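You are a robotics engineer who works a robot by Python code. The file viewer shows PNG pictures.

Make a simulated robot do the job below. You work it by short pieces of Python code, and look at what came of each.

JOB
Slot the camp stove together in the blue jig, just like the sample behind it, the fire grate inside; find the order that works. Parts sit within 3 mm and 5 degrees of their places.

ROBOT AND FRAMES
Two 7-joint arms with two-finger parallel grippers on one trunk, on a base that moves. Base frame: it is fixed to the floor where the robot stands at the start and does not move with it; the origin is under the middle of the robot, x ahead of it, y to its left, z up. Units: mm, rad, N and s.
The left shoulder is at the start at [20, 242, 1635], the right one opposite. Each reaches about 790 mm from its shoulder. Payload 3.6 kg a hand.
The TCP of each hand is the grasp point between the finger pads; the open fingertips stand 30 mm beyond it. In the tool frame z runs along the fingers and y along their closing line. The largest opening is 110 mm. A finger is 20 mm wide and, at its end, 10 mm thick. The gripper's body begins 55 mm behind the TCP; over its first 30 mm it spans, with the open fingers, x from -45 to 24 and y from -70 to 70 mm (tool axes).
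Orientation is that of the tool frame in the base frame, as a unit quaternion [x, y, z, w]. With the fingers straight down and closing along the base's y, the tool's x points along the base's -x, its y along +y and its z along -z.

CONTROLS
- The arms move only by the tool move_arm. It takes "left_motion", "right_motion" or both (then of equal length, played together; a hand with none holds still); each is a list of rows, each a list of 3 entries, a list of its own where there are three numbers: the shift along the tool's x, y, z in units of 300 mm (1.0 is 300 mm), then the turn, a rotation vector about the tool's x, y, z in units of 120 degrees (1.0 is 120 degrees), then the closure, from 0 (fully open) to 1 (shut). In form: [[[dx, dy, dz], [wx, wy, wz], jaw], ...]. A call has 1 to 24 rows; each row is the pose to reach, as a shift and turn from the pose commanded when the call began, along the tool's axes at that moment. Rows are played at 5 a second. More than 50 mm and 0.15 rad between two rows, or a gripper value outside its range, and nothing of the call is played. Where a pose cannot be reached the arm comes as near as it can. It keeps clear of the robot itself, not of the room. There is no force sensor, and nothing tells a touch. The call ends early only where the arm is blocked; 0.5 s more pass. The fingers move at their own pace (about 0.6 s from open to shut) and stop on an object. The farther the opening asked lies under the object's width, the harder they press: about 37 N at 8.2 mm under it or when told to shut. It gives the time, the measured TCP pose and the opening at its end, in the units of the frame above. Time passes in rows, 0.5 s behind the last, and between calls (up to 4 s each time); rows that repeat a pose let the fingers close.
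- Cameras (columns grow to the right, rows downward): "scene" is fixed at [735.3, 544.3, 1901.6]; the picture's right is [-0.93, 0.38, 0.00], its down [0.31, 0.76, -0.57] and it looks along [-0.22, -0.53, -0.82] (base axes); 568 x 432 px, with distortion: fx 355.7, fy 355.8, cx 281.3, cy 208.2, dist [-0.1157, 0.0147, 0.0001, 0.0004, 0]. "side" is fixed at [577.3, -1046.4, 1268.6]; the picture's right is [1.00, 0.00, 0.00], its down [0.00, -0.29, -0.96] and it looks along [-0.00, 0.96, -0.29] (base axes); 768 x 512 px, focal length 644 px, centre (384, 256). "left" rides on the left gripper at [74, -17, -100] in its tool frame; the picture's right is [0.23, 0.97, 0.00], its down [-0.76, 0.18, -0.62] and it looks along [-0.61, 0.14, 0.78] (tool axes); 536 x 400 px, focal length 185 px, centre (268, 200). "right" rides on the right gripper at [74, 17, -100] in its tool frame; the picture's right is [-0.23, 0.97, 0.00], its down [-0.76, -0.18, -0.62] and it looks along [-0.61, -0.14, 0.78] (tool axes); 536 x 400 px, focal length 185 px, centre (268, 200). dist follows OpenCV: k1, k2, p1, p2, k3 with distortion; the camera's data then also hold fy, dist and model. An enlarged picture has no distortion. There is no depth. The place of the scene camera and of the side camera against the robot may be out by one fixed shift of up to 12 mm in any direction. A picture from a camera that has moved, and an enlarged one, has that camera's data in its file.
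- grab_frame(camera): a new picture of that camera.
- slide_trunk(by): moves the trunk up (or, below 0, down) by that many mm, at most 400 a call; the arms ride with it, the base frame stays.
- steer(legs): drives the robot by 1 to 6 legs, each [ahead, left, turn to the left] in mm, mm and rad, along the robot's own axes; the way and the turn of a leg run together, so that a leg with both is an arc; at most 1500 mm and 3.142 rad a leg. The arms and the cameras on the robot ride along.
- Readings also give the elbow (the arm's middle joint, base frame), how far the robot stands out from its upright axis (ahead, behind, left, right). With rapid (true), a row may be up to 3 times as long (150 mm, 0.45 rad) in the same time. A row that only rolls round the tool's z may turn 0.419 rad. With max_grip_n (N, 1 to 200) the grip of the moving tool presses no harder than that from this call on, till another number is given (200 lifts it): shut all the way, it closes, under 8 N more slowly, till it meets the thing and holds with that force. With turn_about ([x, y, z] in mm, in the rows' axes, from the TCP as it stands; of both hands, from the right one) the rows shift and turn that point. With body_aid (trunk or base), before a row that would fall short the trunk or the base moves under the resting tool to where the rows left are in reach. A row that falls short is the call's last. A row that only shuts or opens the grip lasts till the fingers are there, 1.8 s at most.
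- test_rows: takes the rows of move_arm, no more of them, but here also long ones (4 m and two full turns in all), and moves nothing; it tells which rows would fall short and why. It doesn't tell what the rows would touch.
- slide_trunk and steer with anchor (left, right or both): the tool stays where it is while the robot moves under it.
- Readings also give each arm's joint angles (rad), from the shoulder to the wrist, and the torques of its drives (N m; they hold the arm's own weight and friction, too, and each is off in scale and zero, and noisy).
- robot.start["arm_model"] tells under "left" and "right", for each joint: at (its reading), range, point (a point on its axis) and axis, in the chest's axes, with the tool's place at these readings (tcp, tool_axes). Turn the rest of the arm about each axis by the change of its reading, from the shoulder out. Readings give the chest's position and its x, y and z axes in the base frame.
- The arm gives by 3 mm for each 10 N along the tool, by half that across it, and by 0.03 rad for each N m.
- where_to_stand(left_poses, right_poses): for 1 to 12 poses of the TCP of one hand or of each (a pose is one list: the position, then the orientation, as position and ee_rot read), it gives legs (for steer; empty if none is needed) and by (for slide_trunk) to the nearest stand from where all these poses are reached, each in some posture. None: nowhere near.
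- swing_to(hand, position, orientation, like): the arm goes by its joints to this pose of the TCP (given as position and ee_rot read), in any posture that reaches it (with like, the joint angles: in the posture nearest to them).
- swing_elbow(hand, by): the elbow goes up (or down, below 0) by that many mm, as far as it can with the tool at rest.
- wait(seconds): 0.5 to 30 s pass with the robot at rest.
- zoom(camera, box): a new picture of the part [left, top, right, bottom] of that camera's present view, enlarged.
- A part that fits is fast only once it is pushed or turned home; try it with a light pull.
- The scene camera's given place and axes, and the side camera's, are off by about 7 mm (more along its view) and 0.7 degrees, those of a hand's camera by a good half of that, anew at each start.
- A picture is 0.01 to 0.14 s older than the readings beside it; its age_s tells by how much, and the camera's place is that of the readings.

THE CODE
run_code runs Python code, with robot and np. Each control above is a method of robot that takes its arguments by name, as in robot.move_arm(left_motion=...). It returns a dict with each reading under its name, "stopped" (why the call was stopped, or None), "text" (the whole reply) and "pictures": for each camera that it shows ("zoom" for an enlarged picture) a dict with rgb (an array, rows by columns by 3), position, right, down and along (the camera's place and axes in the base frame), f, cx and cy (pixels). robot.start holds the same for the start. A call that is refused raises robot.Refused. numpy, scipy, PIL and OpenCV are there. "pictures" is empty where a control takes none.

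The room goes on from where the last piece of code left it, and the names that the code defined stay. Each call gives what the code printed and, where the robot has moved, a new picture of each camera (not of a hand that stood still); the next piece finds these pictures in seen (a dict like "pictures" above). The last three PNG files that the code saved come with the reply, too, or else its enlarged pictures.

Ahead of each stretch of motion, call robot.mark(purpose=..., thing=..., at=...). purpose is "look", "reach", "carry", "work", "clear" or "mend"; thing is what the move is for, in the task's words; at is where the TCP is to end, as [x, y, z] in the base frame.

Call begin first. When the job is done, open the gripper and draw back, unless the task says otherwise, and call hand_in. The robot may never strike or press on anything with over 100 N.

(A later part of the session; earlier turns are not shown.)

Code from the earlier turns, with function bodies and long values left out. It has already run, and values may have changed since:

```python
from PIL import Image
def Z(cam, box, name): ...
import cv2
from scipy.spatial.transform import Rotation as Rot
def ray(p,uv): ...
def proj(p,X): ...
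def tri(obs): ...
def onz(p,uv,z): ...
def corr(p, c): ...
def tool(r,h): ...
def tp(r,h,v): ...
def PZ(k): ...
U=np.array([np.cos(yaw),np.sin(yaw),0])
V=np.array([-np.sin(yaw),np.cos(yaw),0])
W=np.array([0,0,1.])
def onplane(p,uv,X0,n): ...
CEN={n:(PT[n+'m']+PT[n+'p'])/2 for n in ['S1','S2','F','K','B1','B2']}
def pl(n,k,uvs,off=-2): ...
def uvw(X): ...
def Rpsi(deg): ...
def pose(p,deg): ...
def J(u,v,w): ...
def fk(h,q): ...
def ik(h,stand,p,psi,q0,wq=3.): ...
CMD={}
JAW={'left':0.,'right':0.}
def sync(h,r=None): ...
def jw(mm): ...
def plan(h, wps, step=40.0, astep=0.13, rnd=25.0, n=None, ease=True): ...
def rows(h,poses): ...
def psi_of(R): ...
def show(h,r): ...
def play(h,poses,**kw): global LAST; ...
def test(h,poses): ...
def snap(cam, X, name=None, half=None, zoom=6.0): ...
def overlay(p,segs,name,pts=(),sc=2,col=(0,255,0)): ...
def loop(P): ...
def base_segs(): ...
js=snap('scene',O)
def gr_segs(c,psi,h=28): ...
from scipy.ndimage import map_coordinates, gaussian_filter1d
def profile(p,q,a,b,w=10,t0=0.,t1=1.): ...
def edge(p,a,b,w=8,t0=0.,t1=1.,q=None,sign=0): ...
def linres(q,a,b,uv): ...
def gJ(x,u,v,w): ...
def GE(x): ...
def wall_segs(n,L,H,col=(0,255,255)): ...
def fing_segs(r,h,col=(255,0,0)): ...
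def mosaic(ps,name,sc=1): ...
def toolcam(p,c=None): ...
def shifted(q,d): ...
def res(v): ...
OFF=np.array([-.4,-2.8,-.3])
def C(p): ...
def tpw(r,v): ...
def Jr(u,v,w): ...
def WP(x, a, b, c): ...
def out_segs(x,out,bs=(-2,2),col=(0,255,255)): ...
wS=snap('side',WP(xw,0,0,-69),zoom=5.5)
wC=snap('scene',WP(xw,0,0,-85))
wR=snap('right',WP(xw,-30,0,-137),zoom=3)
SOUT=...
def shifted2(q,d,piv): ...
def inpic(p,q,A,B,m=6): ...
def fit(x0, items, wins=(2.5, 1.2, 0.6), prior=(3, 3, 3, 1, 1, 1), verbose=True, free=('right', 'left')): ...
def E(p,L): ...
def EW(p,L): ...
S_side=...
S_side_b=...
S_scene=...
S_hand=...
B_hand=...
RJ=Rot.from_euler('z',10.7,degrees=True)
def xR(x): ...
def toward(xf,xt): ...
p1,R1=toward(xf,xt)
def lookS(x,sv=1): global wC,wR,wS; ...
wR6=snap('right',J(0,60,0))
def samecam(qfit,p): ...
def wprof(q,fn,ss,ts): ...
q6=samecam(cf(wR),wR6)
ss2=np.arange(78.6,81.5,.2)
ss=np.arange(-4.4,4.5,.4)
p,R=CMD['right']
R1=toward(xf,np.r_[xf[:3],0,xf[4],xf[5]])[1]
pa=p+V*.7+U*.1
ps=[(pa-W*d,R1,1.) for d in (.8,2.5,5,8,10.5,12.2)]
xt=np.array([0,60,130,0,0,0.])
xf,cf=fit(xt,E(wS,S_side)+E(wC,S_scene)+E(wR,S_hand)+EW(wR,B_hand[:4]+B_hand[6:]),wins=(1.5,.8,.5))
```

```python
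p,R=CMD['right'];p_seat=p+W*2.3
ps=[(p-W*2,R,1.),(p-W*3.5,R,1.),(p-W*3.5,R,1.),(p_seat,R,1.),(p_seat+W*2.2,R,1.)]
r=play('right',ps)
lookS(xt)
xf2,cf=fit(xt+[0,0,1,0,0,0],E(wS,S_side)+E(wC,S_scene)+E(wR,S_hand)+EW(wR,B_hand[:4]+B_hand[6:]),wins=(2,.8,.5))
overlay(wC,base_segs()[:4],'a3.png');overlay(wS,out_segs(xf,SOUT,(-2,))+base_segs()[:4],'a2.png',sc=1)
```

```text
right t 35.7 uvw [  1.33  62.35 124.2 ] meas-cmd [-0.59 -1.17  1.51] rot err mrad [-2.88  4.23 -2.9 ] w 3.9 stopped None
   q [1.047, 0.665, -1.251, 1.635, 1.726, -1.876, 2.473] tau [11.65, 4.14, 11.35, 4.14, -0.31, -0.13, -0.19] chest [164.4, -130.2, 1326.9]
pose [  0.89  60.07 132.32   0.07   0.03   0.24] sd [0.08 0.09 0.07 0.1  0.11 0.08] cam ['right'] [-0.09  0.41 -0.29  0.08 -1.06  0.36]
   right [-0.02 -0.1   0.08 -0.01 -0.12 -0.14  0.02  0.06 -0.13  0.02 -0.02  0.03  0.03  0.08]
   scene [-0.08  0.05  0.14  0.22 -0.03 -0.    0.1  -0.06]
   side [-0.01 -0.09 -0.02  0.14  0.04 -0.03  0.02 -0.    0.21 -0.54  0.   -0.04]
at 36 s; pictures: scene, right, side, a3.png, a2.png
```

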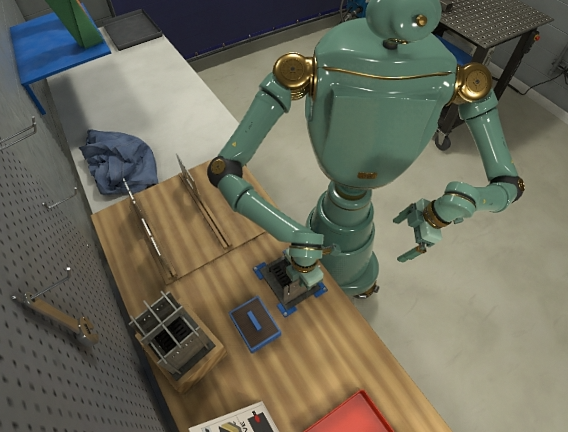

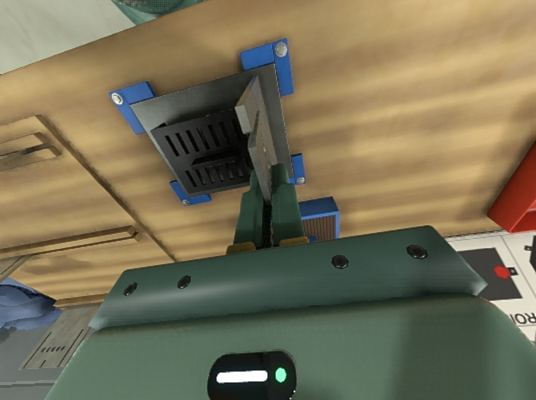

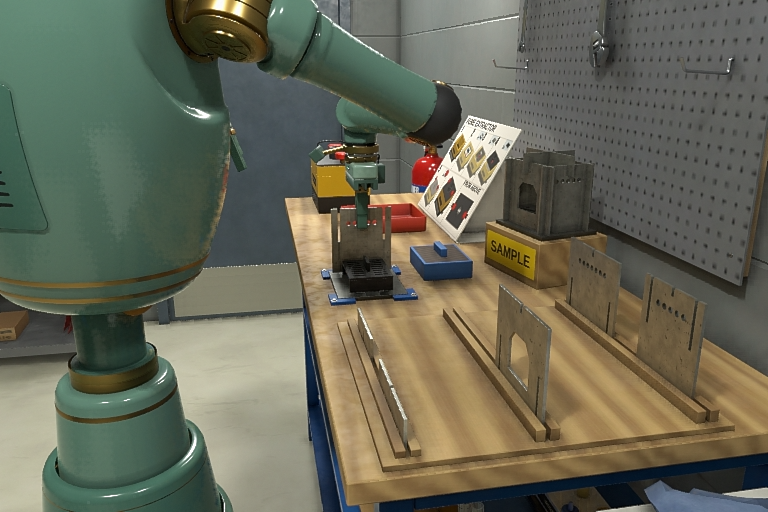

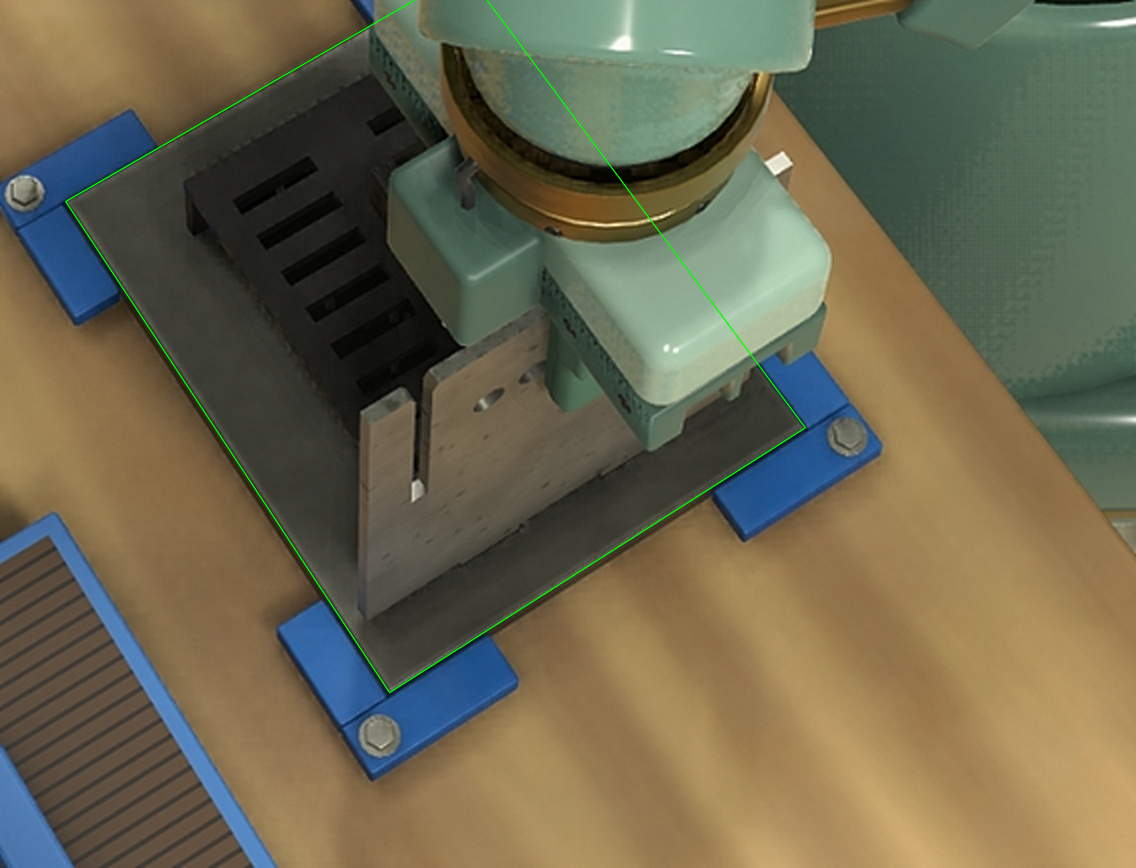

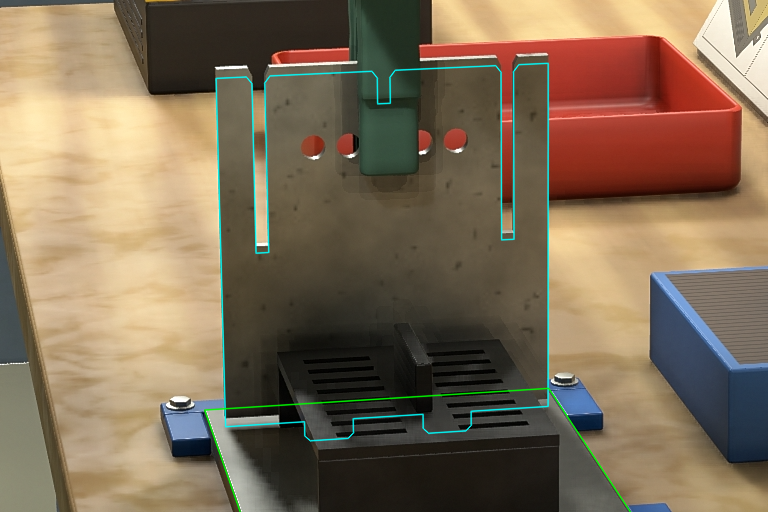

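```python
ph=p-U*.3
ps=[(ph+W*1.5,R,1.),(ph-W*2.5,R,1.),(ph-W*2.5,R,1.),(ph+W*.8,R,1.)]
r=play('right',ps)
robot.mark(purpose='clear',thing='side wall',at=[float(x) for x in ph+W*60])
ps=[(ph+W*.8,R,jw(14)),(ph+W*.8,R,jw(30))];JAW['right']=jw(30)
c0=CMD['right']
ps+=plan('right',[(ph+W*62,None,jw(34))],step=30)
r=play('right',ps)
lookS(xt)
S_sceneF=S_scene+[((-38,-2,0),(-8,-2,0)),((-57,2,-130),(-34,2,-130)),((-60,2,-10),(-60,2,-120))]
overlay(wC,out_segs(xt,SOUT,(2,))+base_segs()[:4],'a3.png');overlay(wS,out_segs(xt,SOUT,(-2,))+base_segs()[:4],'a2.png',sc=2)
wR=snap('right',J(-20,60,110),zoom=2);overlay(wR,out_segs(xt,SOUT,(2,))+base_segs()[:4],'a1.png')
```

```text
right t 36.7 uvw [ -0.64  63.23 120.2 ] meas-cmd [-2.26 -0.29  1.21] rot err mrad [-0.5   0.44 -2.9 ] w 3.9 stopped None
   q [1.044, 0.66, -1.255, 1.632, 1.717, -1.873, 2.473] tau [11.68, 4.12, 9.64, 3.07, -0.29, -0.32, -0.2] chest [164.5, -130.1, 1326.9]
right t 38.8 uvw [  1.18  59.93 182.3 ] meas-cmd [-0.44 -3.59  2.11] rot err mrad [ 3.29  2.8  -4.9 ] w 34.0 stopped None
   q [1.175, 0.703, -1.269, 1.724, 1.895, -1.991, 2.587] tau [10.87, 3.34, 8.73, 2.11, 0.0, -0.28, -0.11] chest [164.4, -130.2, 1326.9]
at 39 s; pictures: scene, right, side, a3.png, a2.png, a1.png
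```

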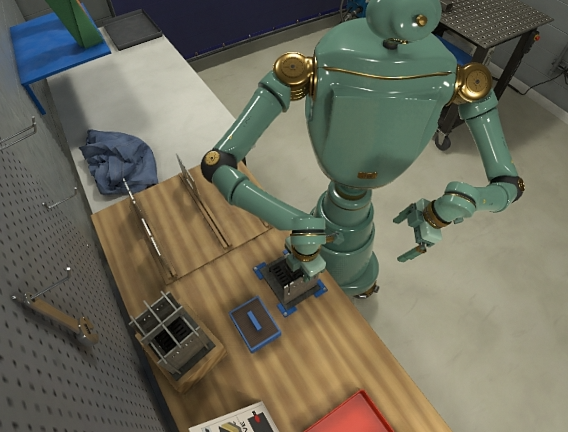

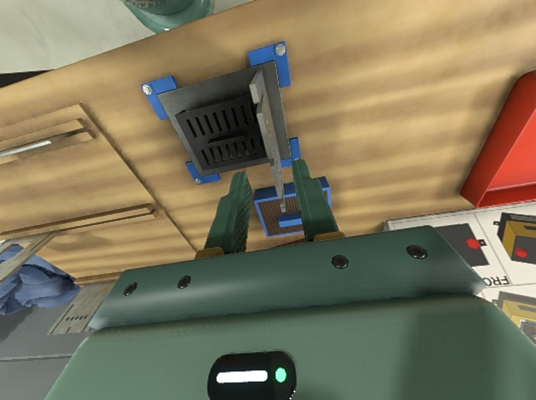

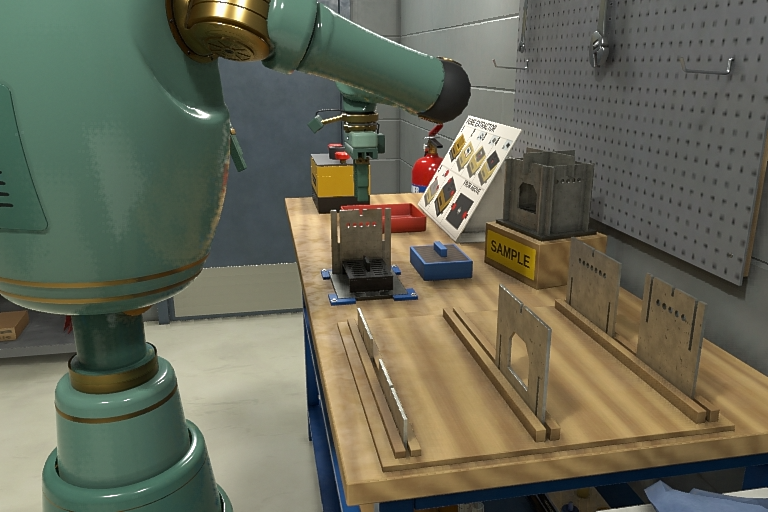

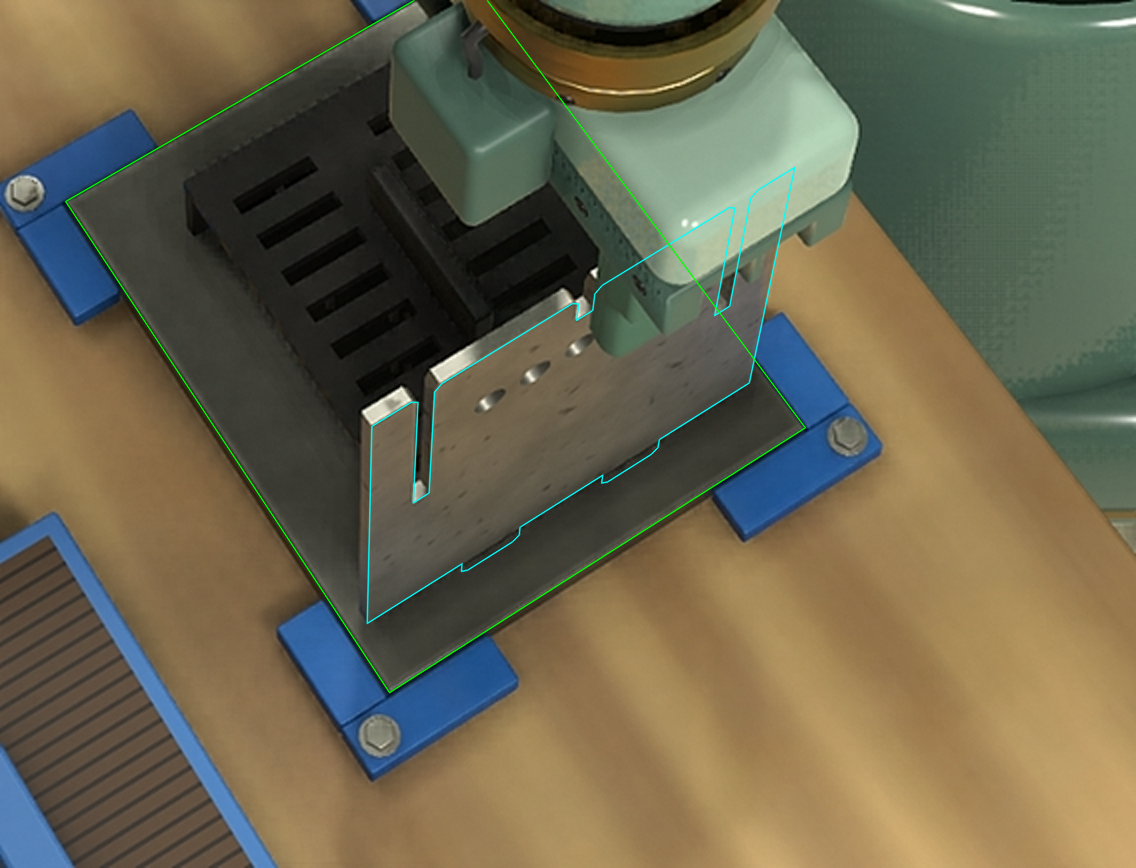

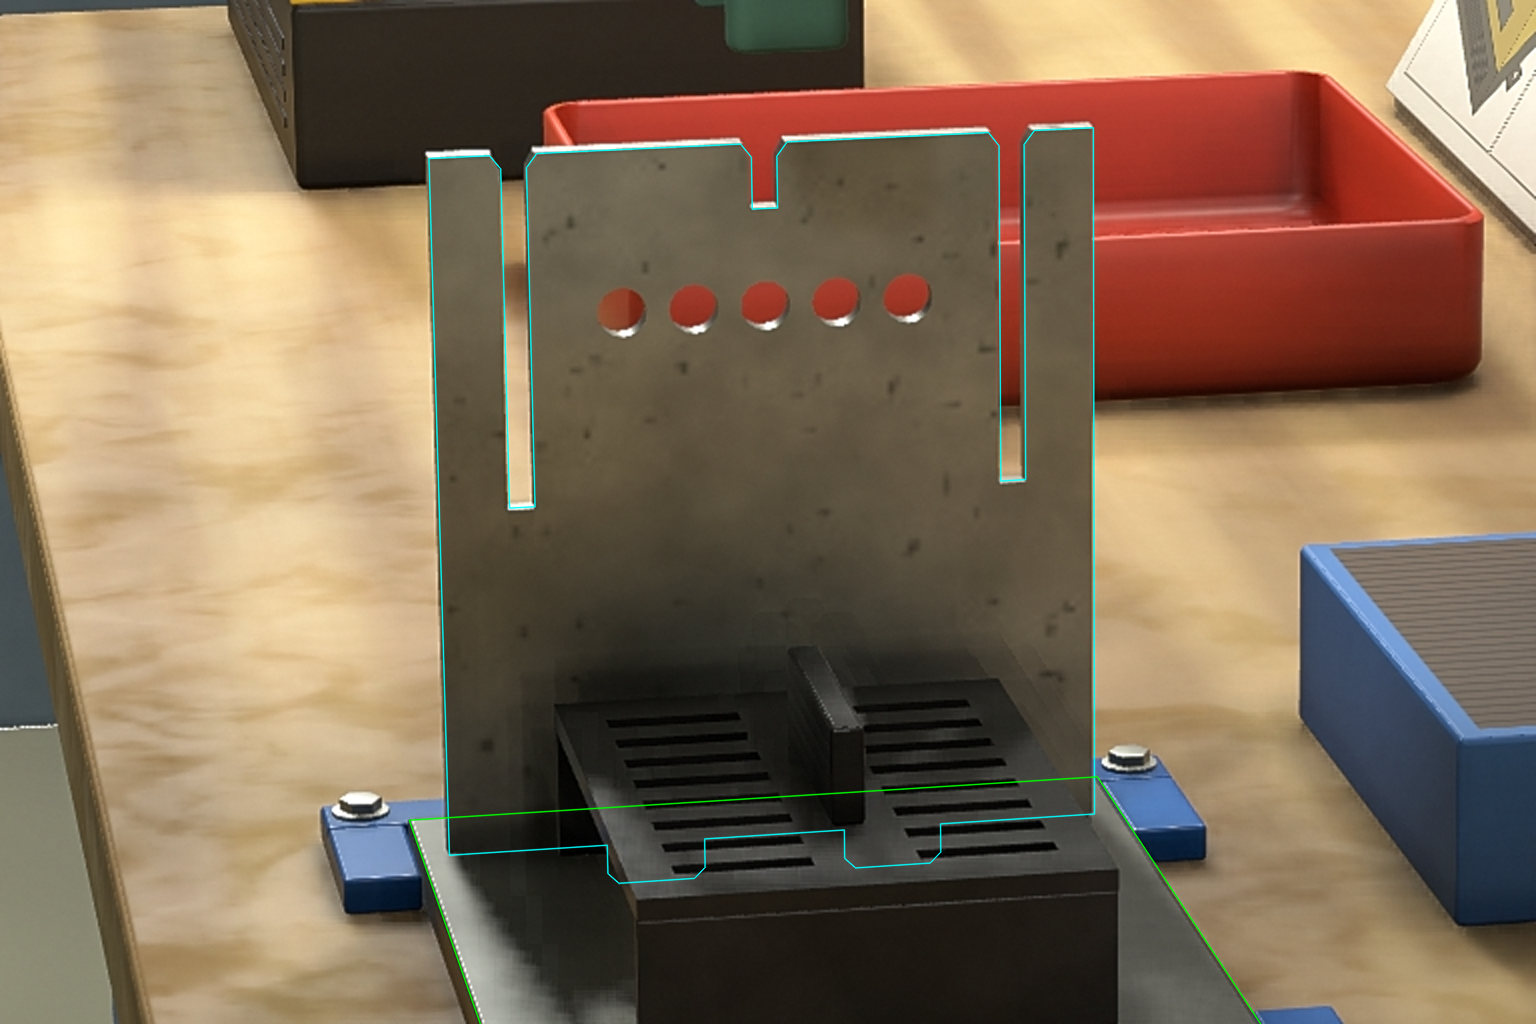

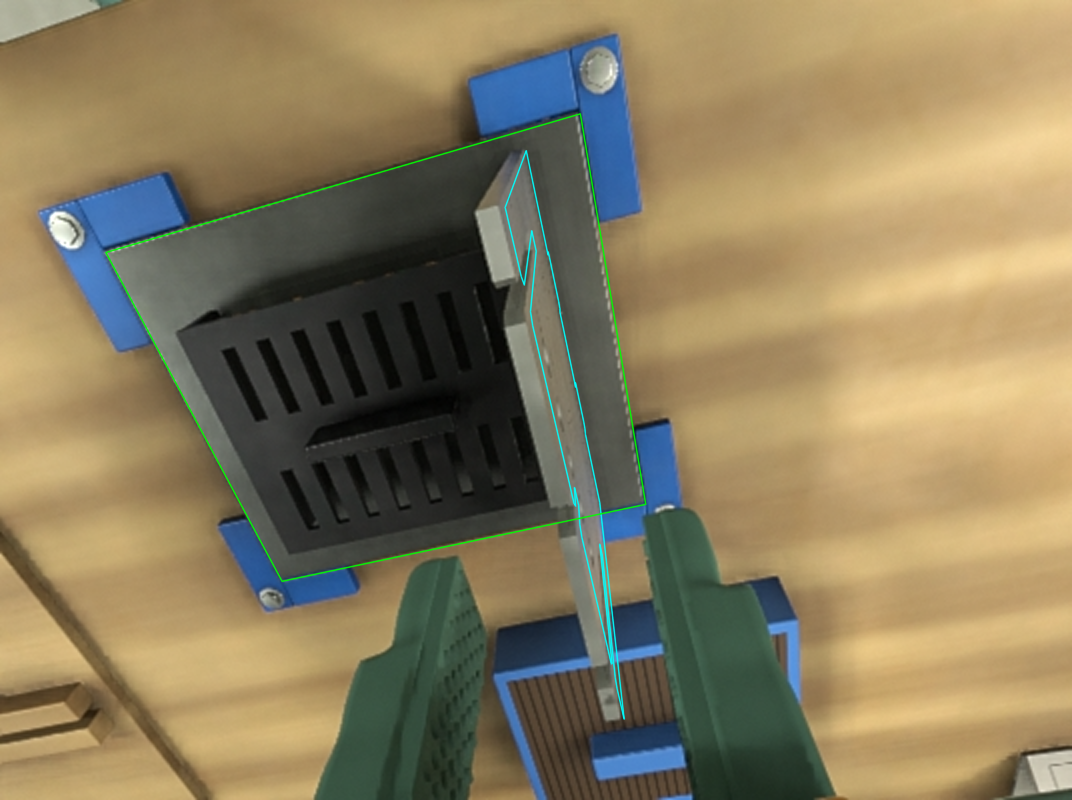

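```python
g=CEN['S2']-OFF+V*1.5+U*.6
robot.mark(purpose='reach',thing='side wall',at=[float(x) for x in g-W*10])
ps=plan('right',[(Jr(30,0,205),20,None),(g+W*66,100.7,None),(g-W*10.5,None,None)],step=42,astep=.135,rnd=28)
print(len(ps));t=test('right',ps)
if 'every row' in t['text']: r=play('right',ps)
def fing_segs(r,h='right',col=(255,0,0)):
    w=r[h+'_width']/2;s=[]
    for sg in(-1,1):
        s+=[(a,b,col) for a,b in loop([tpw(r,[x,sg*y,30]) for x,y in[(-10,w),(10,w),(10,w+10),(-10,w+10)]])]
        s+=[(tpw(r,[x,sg*w,30]),tpw(r,[x,sg*w,-10]),col) for x in(-10,10)]
    return s
rC=snap('right',CEN['S2'],zoom=1.5);overlay(rC,wall_segs('S2',120,130)+fing_segs(r),'a1.png')
sB=snap('side',CEN['S2']-W*20);overlay(sB,wall_segs('S2',120,130)+fing_segs(r),'a2.png',sc=1)
print(uvw(tpw(r,[0,0,0])),uvw(CEN['S2']))
```

```text
19
every row is in reach
right t 44.0 uvw [ 310.22 -485.33  127.3 ] meas-cmd [-1.47  0.58  0.2 ] rot err mrad [ 1.54 -1.28 -3.02] w 34.0 stopped None
   q [0.916, 1.637, -1.66, 0.922, 2.48, -1.168, -1.176] tau [2.0, 15.31, 5.34, -4.61, -0.11, -0.18, -0.15] chest [165.8, -132.9, 1326.6]
[ 309.31 -488.    127.  ] [ 310.17 -490.08  137.29]
at 44 s; pictures: scene, right, side, a1.png, a2.png
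```

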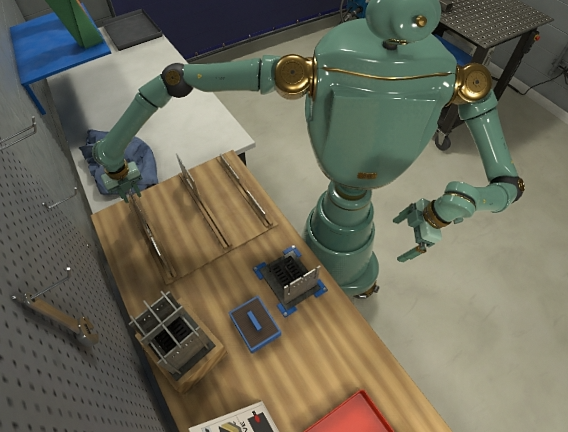

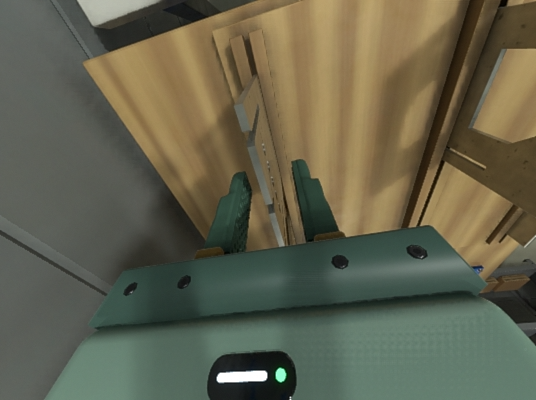

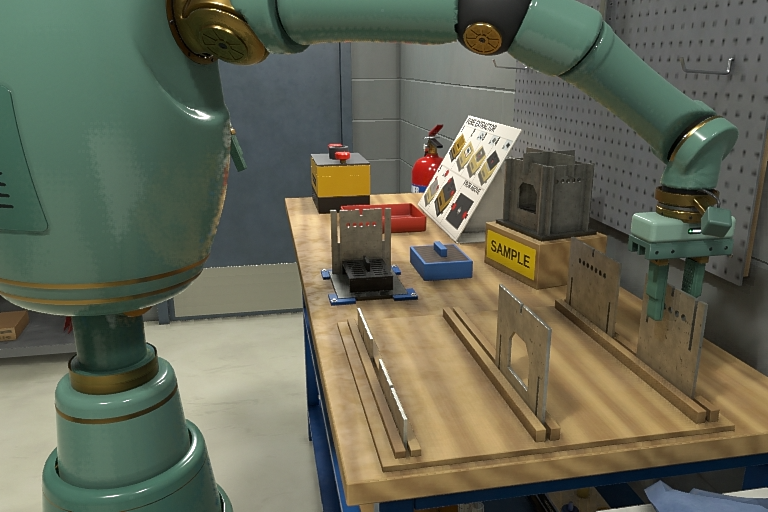

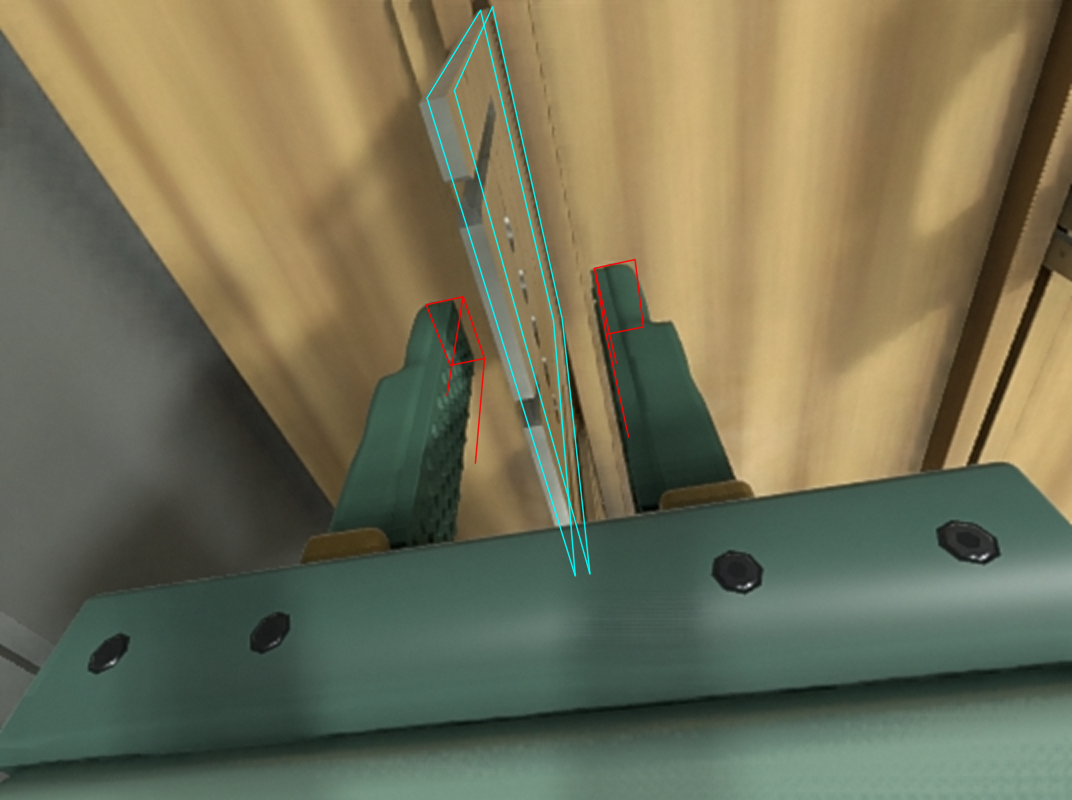

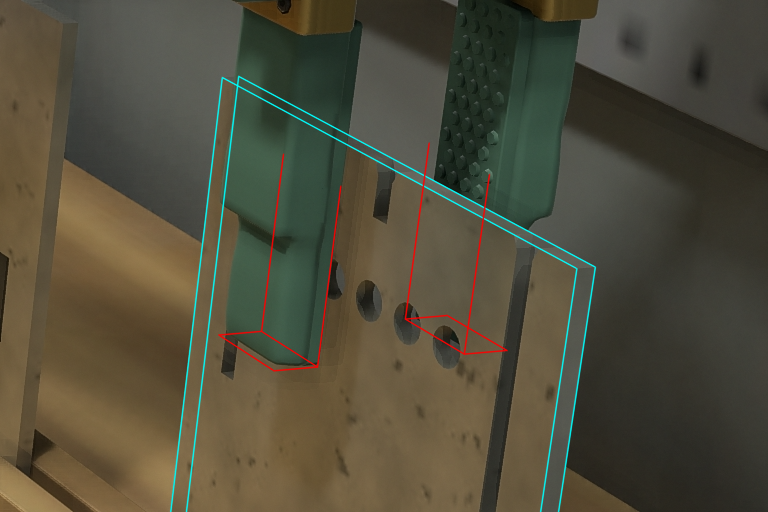

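```python
r=play('right',[CMD['right']+(1.,)])
assert 3<r['right_width']<5
robot.mark(purpose='carry',thing='side wall',at=[float(x) for x in Jr(0,-60,120)])
p0=CMD['right'][0]
ps=plan('right',[(p0+W*62,None,None),(Jr(235,-445,195),None,None),(Jr(3,-72,190),10.9,None),(Jr(.5,-60,162),None,None)],step=38,astep=.125,rnd=22)
print(len(ps));t=test('right',ps)
if 'every row' in t['text']: r=play('right',ps)
xw=np.r_[uvw(tpw(r,[0,0,-9.5])),0,0,0];print(xw)
lookS(xw)
B_handm=[((-65,-45,0),(-65,-10,0)),((-65,-10,0),(-65,40,0)),((-40,-80,0),(-10,-80,0))]
overlay(wS,out_segs(xw,SOUT,(-2,)),'a1.png',sc=1);overlay(wC,out_segs(xw,SOUT,(2,))+base_segs(),'a2.png');overlay(wR,out_segs(xw,SOUT,(2,))+base_segs(),'a3.png')
```

```text
right t 44.6 uvw [ 310.97 -486.18  128.  ] meas-cmd [-0.71 -0.27  0.9 ] rot err mrad [ 1.54 -1.28 -3.02] w 3.8 stopped None
   q [0.916, 1.639, -1.66, 0.92, 2.482, -1.169, -1.178] tau [1.53, 15.18, 5.29, -4.8, -0.03, -0.11, -0.16] chest [165.6, -132.9, 1326.6]
19
every row is in reach
right t 49.5 uvw [  0.27 -58.56 161.9 ] meas-cmd [-1.15 -1.23 -0.4 ] rot err mrad [-2.18  1.8  -0.14] w 4.0 stopped None
   q [0.867, 1.033, -1.075, 2.129, 1.817, -1.969, 2.609] tau [8.71, 6.28, 9.54, 3.23, 0.09, -0.29, -0.13] chest [164.1, -130.7, 1325.6]
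[ -0.63 -61.26 171.1    0.     0.     0.  ]
at 50 s; pictures: scene, right, side, a1.png, a2.png, a3.png
```

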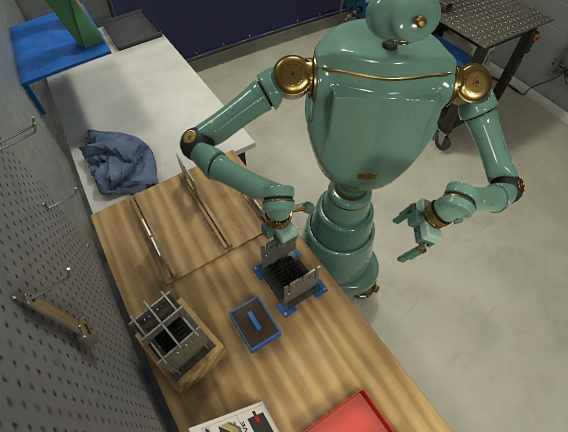

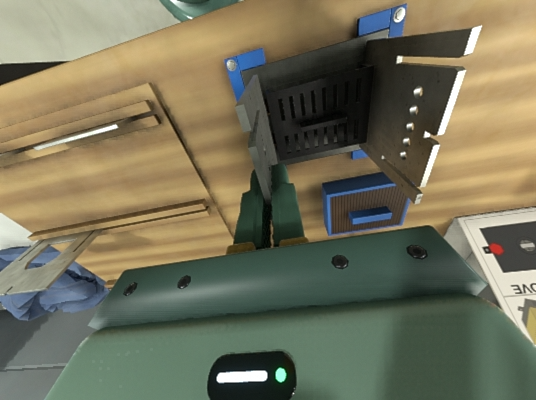

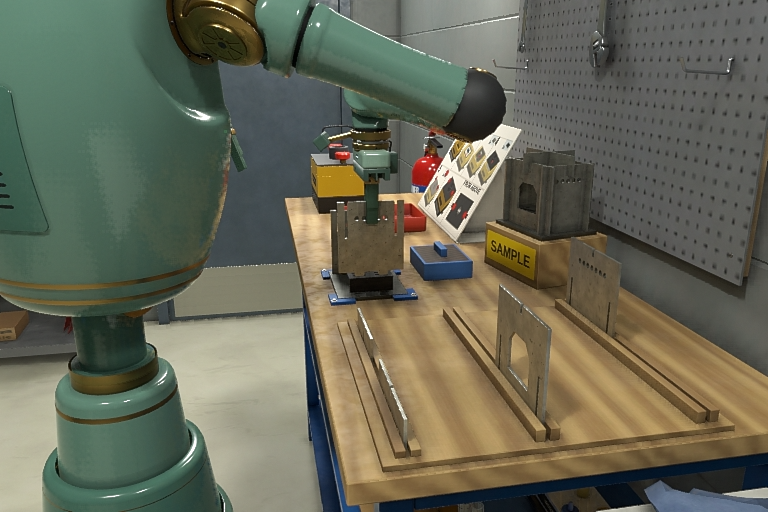

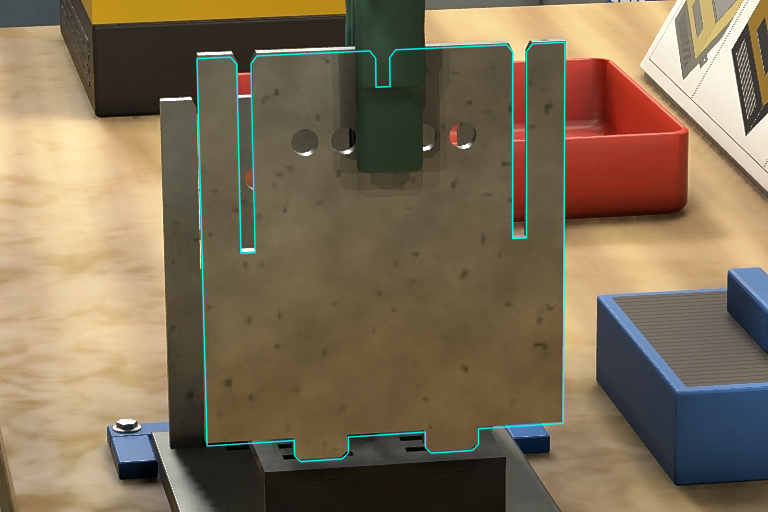

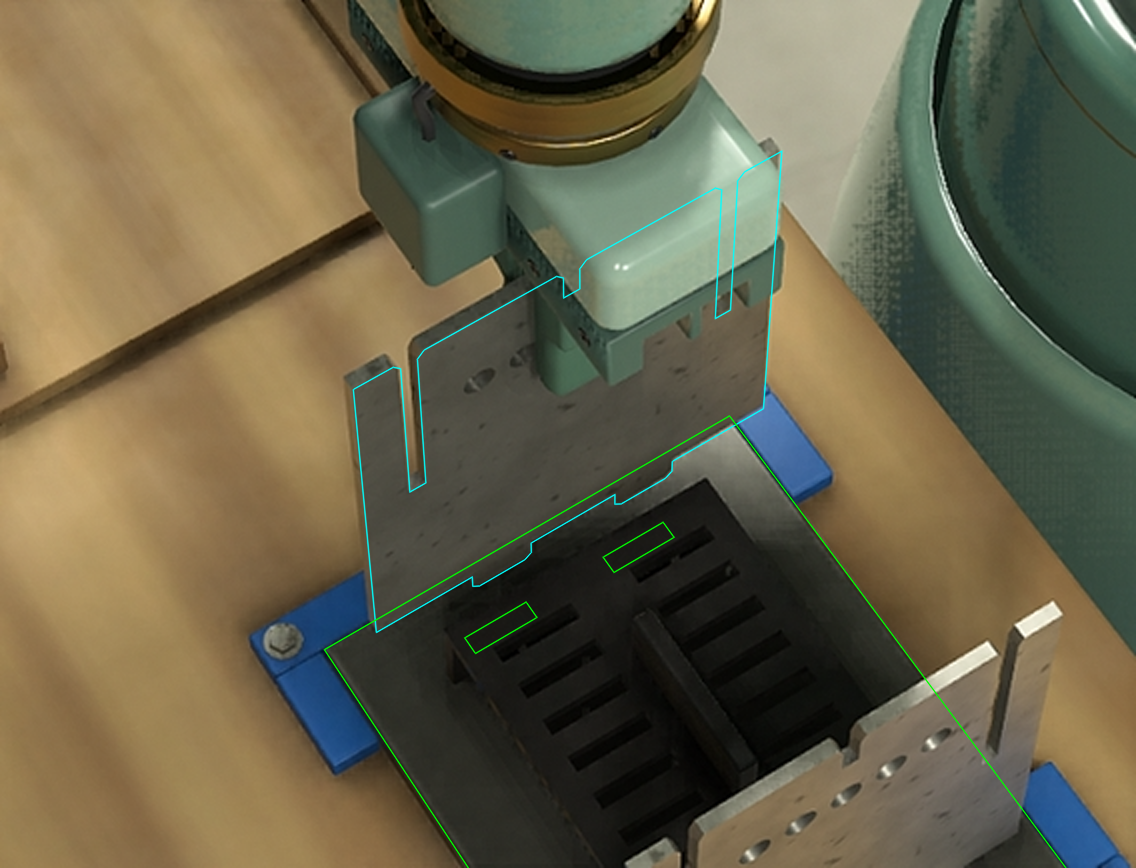

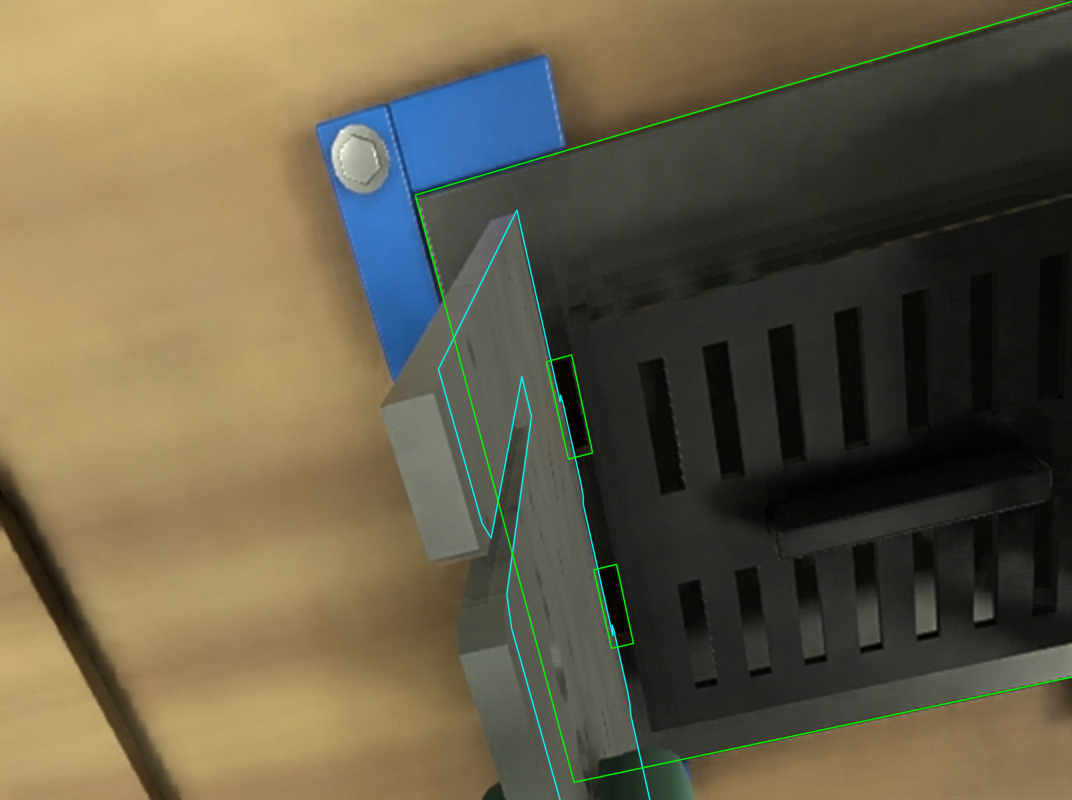

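```python
S_scene2=S_scene+[((-57,2,-130),(-34,2,-130)),((-60,2,-100),(-60,2,-127)),((42.7,2,-10),(42.7,2,-50)),((47.3,-2,-10),(47.3,-2,-50))]
B_handm=[((-65,-45,0),(-65,-10,0)),((-65,-10,0),(-65,20,0)),((-65,-78,0),(-65,-55,0)),((-63,-80,0),(-48,-80,0)),((65,-45,0),(65,0,0))]
xf,cf=fit(xw,E(wS,S_side+S_side_b)+E(wC,S_scene2),wins=(1.5,.8,.5))
xf,cf=fit(xf,E(wS,S_side+S_side_b)+E(wC,S_scene2)+E(wR,S_hand)+EW(wR,B_handm),wins=(1.8,1.2,.7,.5))
print('tabs',uvw(WP(xf,-22,0,-137.5)),uvw(WP(xf,22,0,-137.5)))
overlay(cf(wR),out_segs(xf,SOUT,(2,))+base_segs(),'a3.png')
```

```text
pose [ -0.28 -61.77 171.02   0.17   0.05   0.34] sd [0.1  0.11 0.06 0.1  0.07 0.06] cam [] []
   scene [-0.12  0.19 -0.   -0.04  0.04  0.   -0.05  0.05  0.06 -0.1 ]
   side [ 0.38 -0.03 -0.08  0.12  0.04 -0.01  0.01 -0.01  0.08 -0.12 -0.04 -0.07 -0.49  0.01  0.09]
pose [ -0.29 -61.79 171.03   0.15   0.11   0.31] sd [0.09 0.1  0.06 0.1  0.07 0.06] cam ['right'] [-1.16 -0.11 -0.85 -0.81 -4.01 -0.64]
   right [-0.03  0.06  0.09  0.02 -0.05 -0.    0.01 -0.03  0.05  0.01 -0.09  0.01  0.    0.41 -0.02]
   scene [-0.14  0.18  0.07  0.05 -0.01 -0.04 -0.05  0.17  0.1  -0.11]
   side [ 0.39 -0.01 -0.07  0.14  0.03  0.02  0.01  0.01  0.09 -0.1  -0.02 -0.06 -0.48 -0.45  0.04  0.12]
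tabs [-23.04 -61.58  33.65] [ 20.96 -61.46  33.41]
at 50 s; pictures: a3.png
```

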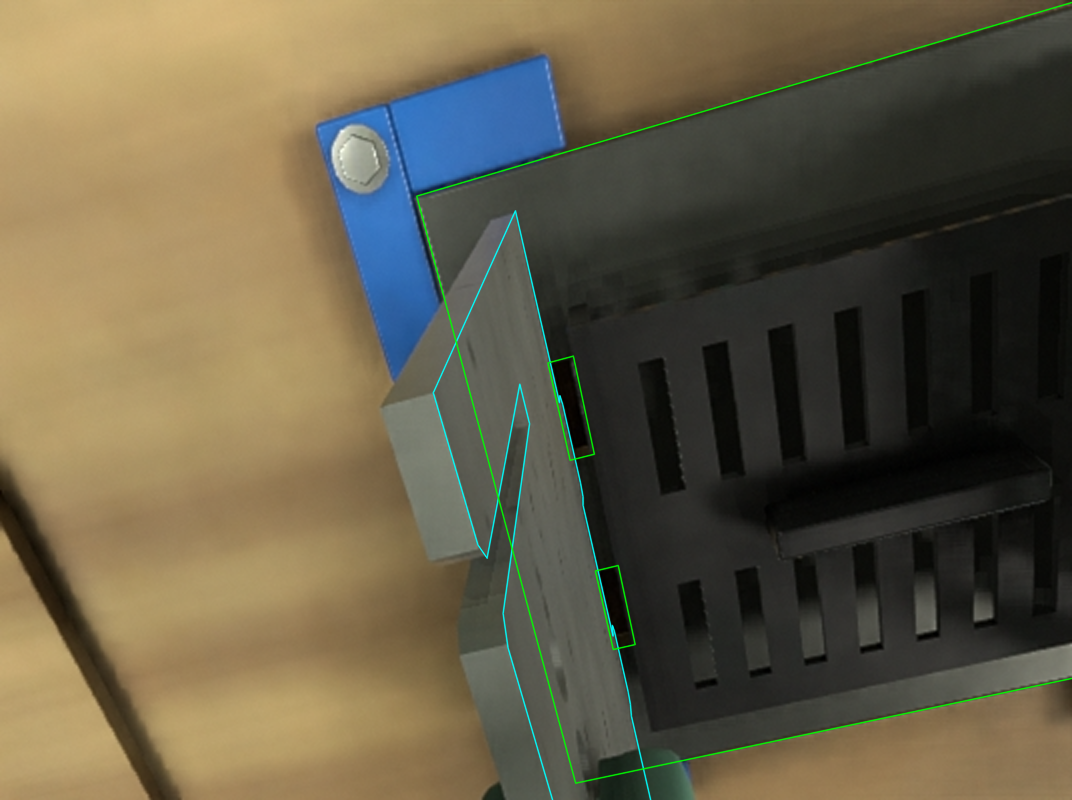

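```python
xt=np.array([0,-60,140,0,0,0.])
p1,R1=toward(xf,xt)
ps=plan('right',[(p1+W*20,R1,None),(p1,R1,None)],step=12,rnd=5)
r=play('right',ps)
lookS(xt)
xf,cf=fit(xt,E(wS,S_side+S_side_b)+E(wC,S_scene2[:3]+S_scene2[4:]),wins=(1.5,.8,.5))
xf,cf=fit(xf,E(wS,S_side+S_side_b)+E(wC,S_scene2[:3]+S_scene2[4:])+E(wR,S_hand)+EW(wR,B_handm),wins=(1.8,1.2,.7,.5))
print('tabs',uvw(WP(xf,-22,0,-137.5)),uvw(WP(xf,22,0,-137.5)))
def gam(p,name,g=.55,sc=2):
    im=(255*(p['rgb']/255.)**g).astype(np.uint8);Image.fromarray(cv2.resize(im,None,fx=sc,fy=sc,interpolation=cv2.INTER_CUBIC)).save(name)
wR6=snap('right',J(0,-60,0));gam(wR6,'a2.png')
overlay(cf(wR),out_segs(xf,SOUT,(2,))+base_segs(),'a1.png');gam(wS,'a3.png')
```

```text
right t 50.9 uvw [ -0.41 -55.68 131.9 ] meas-cmd [-2.16 -0.13  0.63] rot err mrad [ 2.55 -0.11  3.41] w 4.0 stopped None
   q [0.806, 0.998, -1.091, 2.075, 1.71, -1.909, 2.567] tau [8.41, 7.9, 9.81, 4.3, -0.05, -0.15, -0.19] chest [164.0, -130.4, 1325.6]
pose [ -0.85 -58.83 139.73  -0.2   -0.23  -0.01] sd [0.09 0.12 0.06 0.11 0.08 0.06] cam [] []
   scene [-0.03  0.22  0.    0.04  0.01 -0.08  0.01  0.12 -0.03]
   side [-0.09 -0.02  0.05  0.09  0.01  0.01  0.01  0.01  0.03 -0.24  0.21 -0.08 -0.53 -0.5   0.    0.05]
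pose [ -0.84 -58.8  139.73  -0.26  -0.24  -0.02] sd [0.09 0.1  0.06 0.09 0.07 0.06] cam ['right'] [-0.65 -0.06 -3.06  0.65 -1.03  0.15]
   right [ 0.01  0.15  0.    0.16  0.    0.09 -0.01 -0.01  0.04  0.01 -0.03 -0.02 -0.02  0.02]
   scene [-0.06  0.19 -0.02  0.02  0.01 -0.    0.08  0.14 -0.05]
   side [-0.08 -0.    0.09  0.12  0.02  0.02  0.02  0.02  0.04 -0.21  0.23 -0.07 -0.53 -0.5   0.02  0.09]
tabs [-22.79 -59.27   2.22] [ 21.21 -59.47   2.24]
at 51 s; pictures: scene, right, side, a2.png, a1.png, a3.png
```

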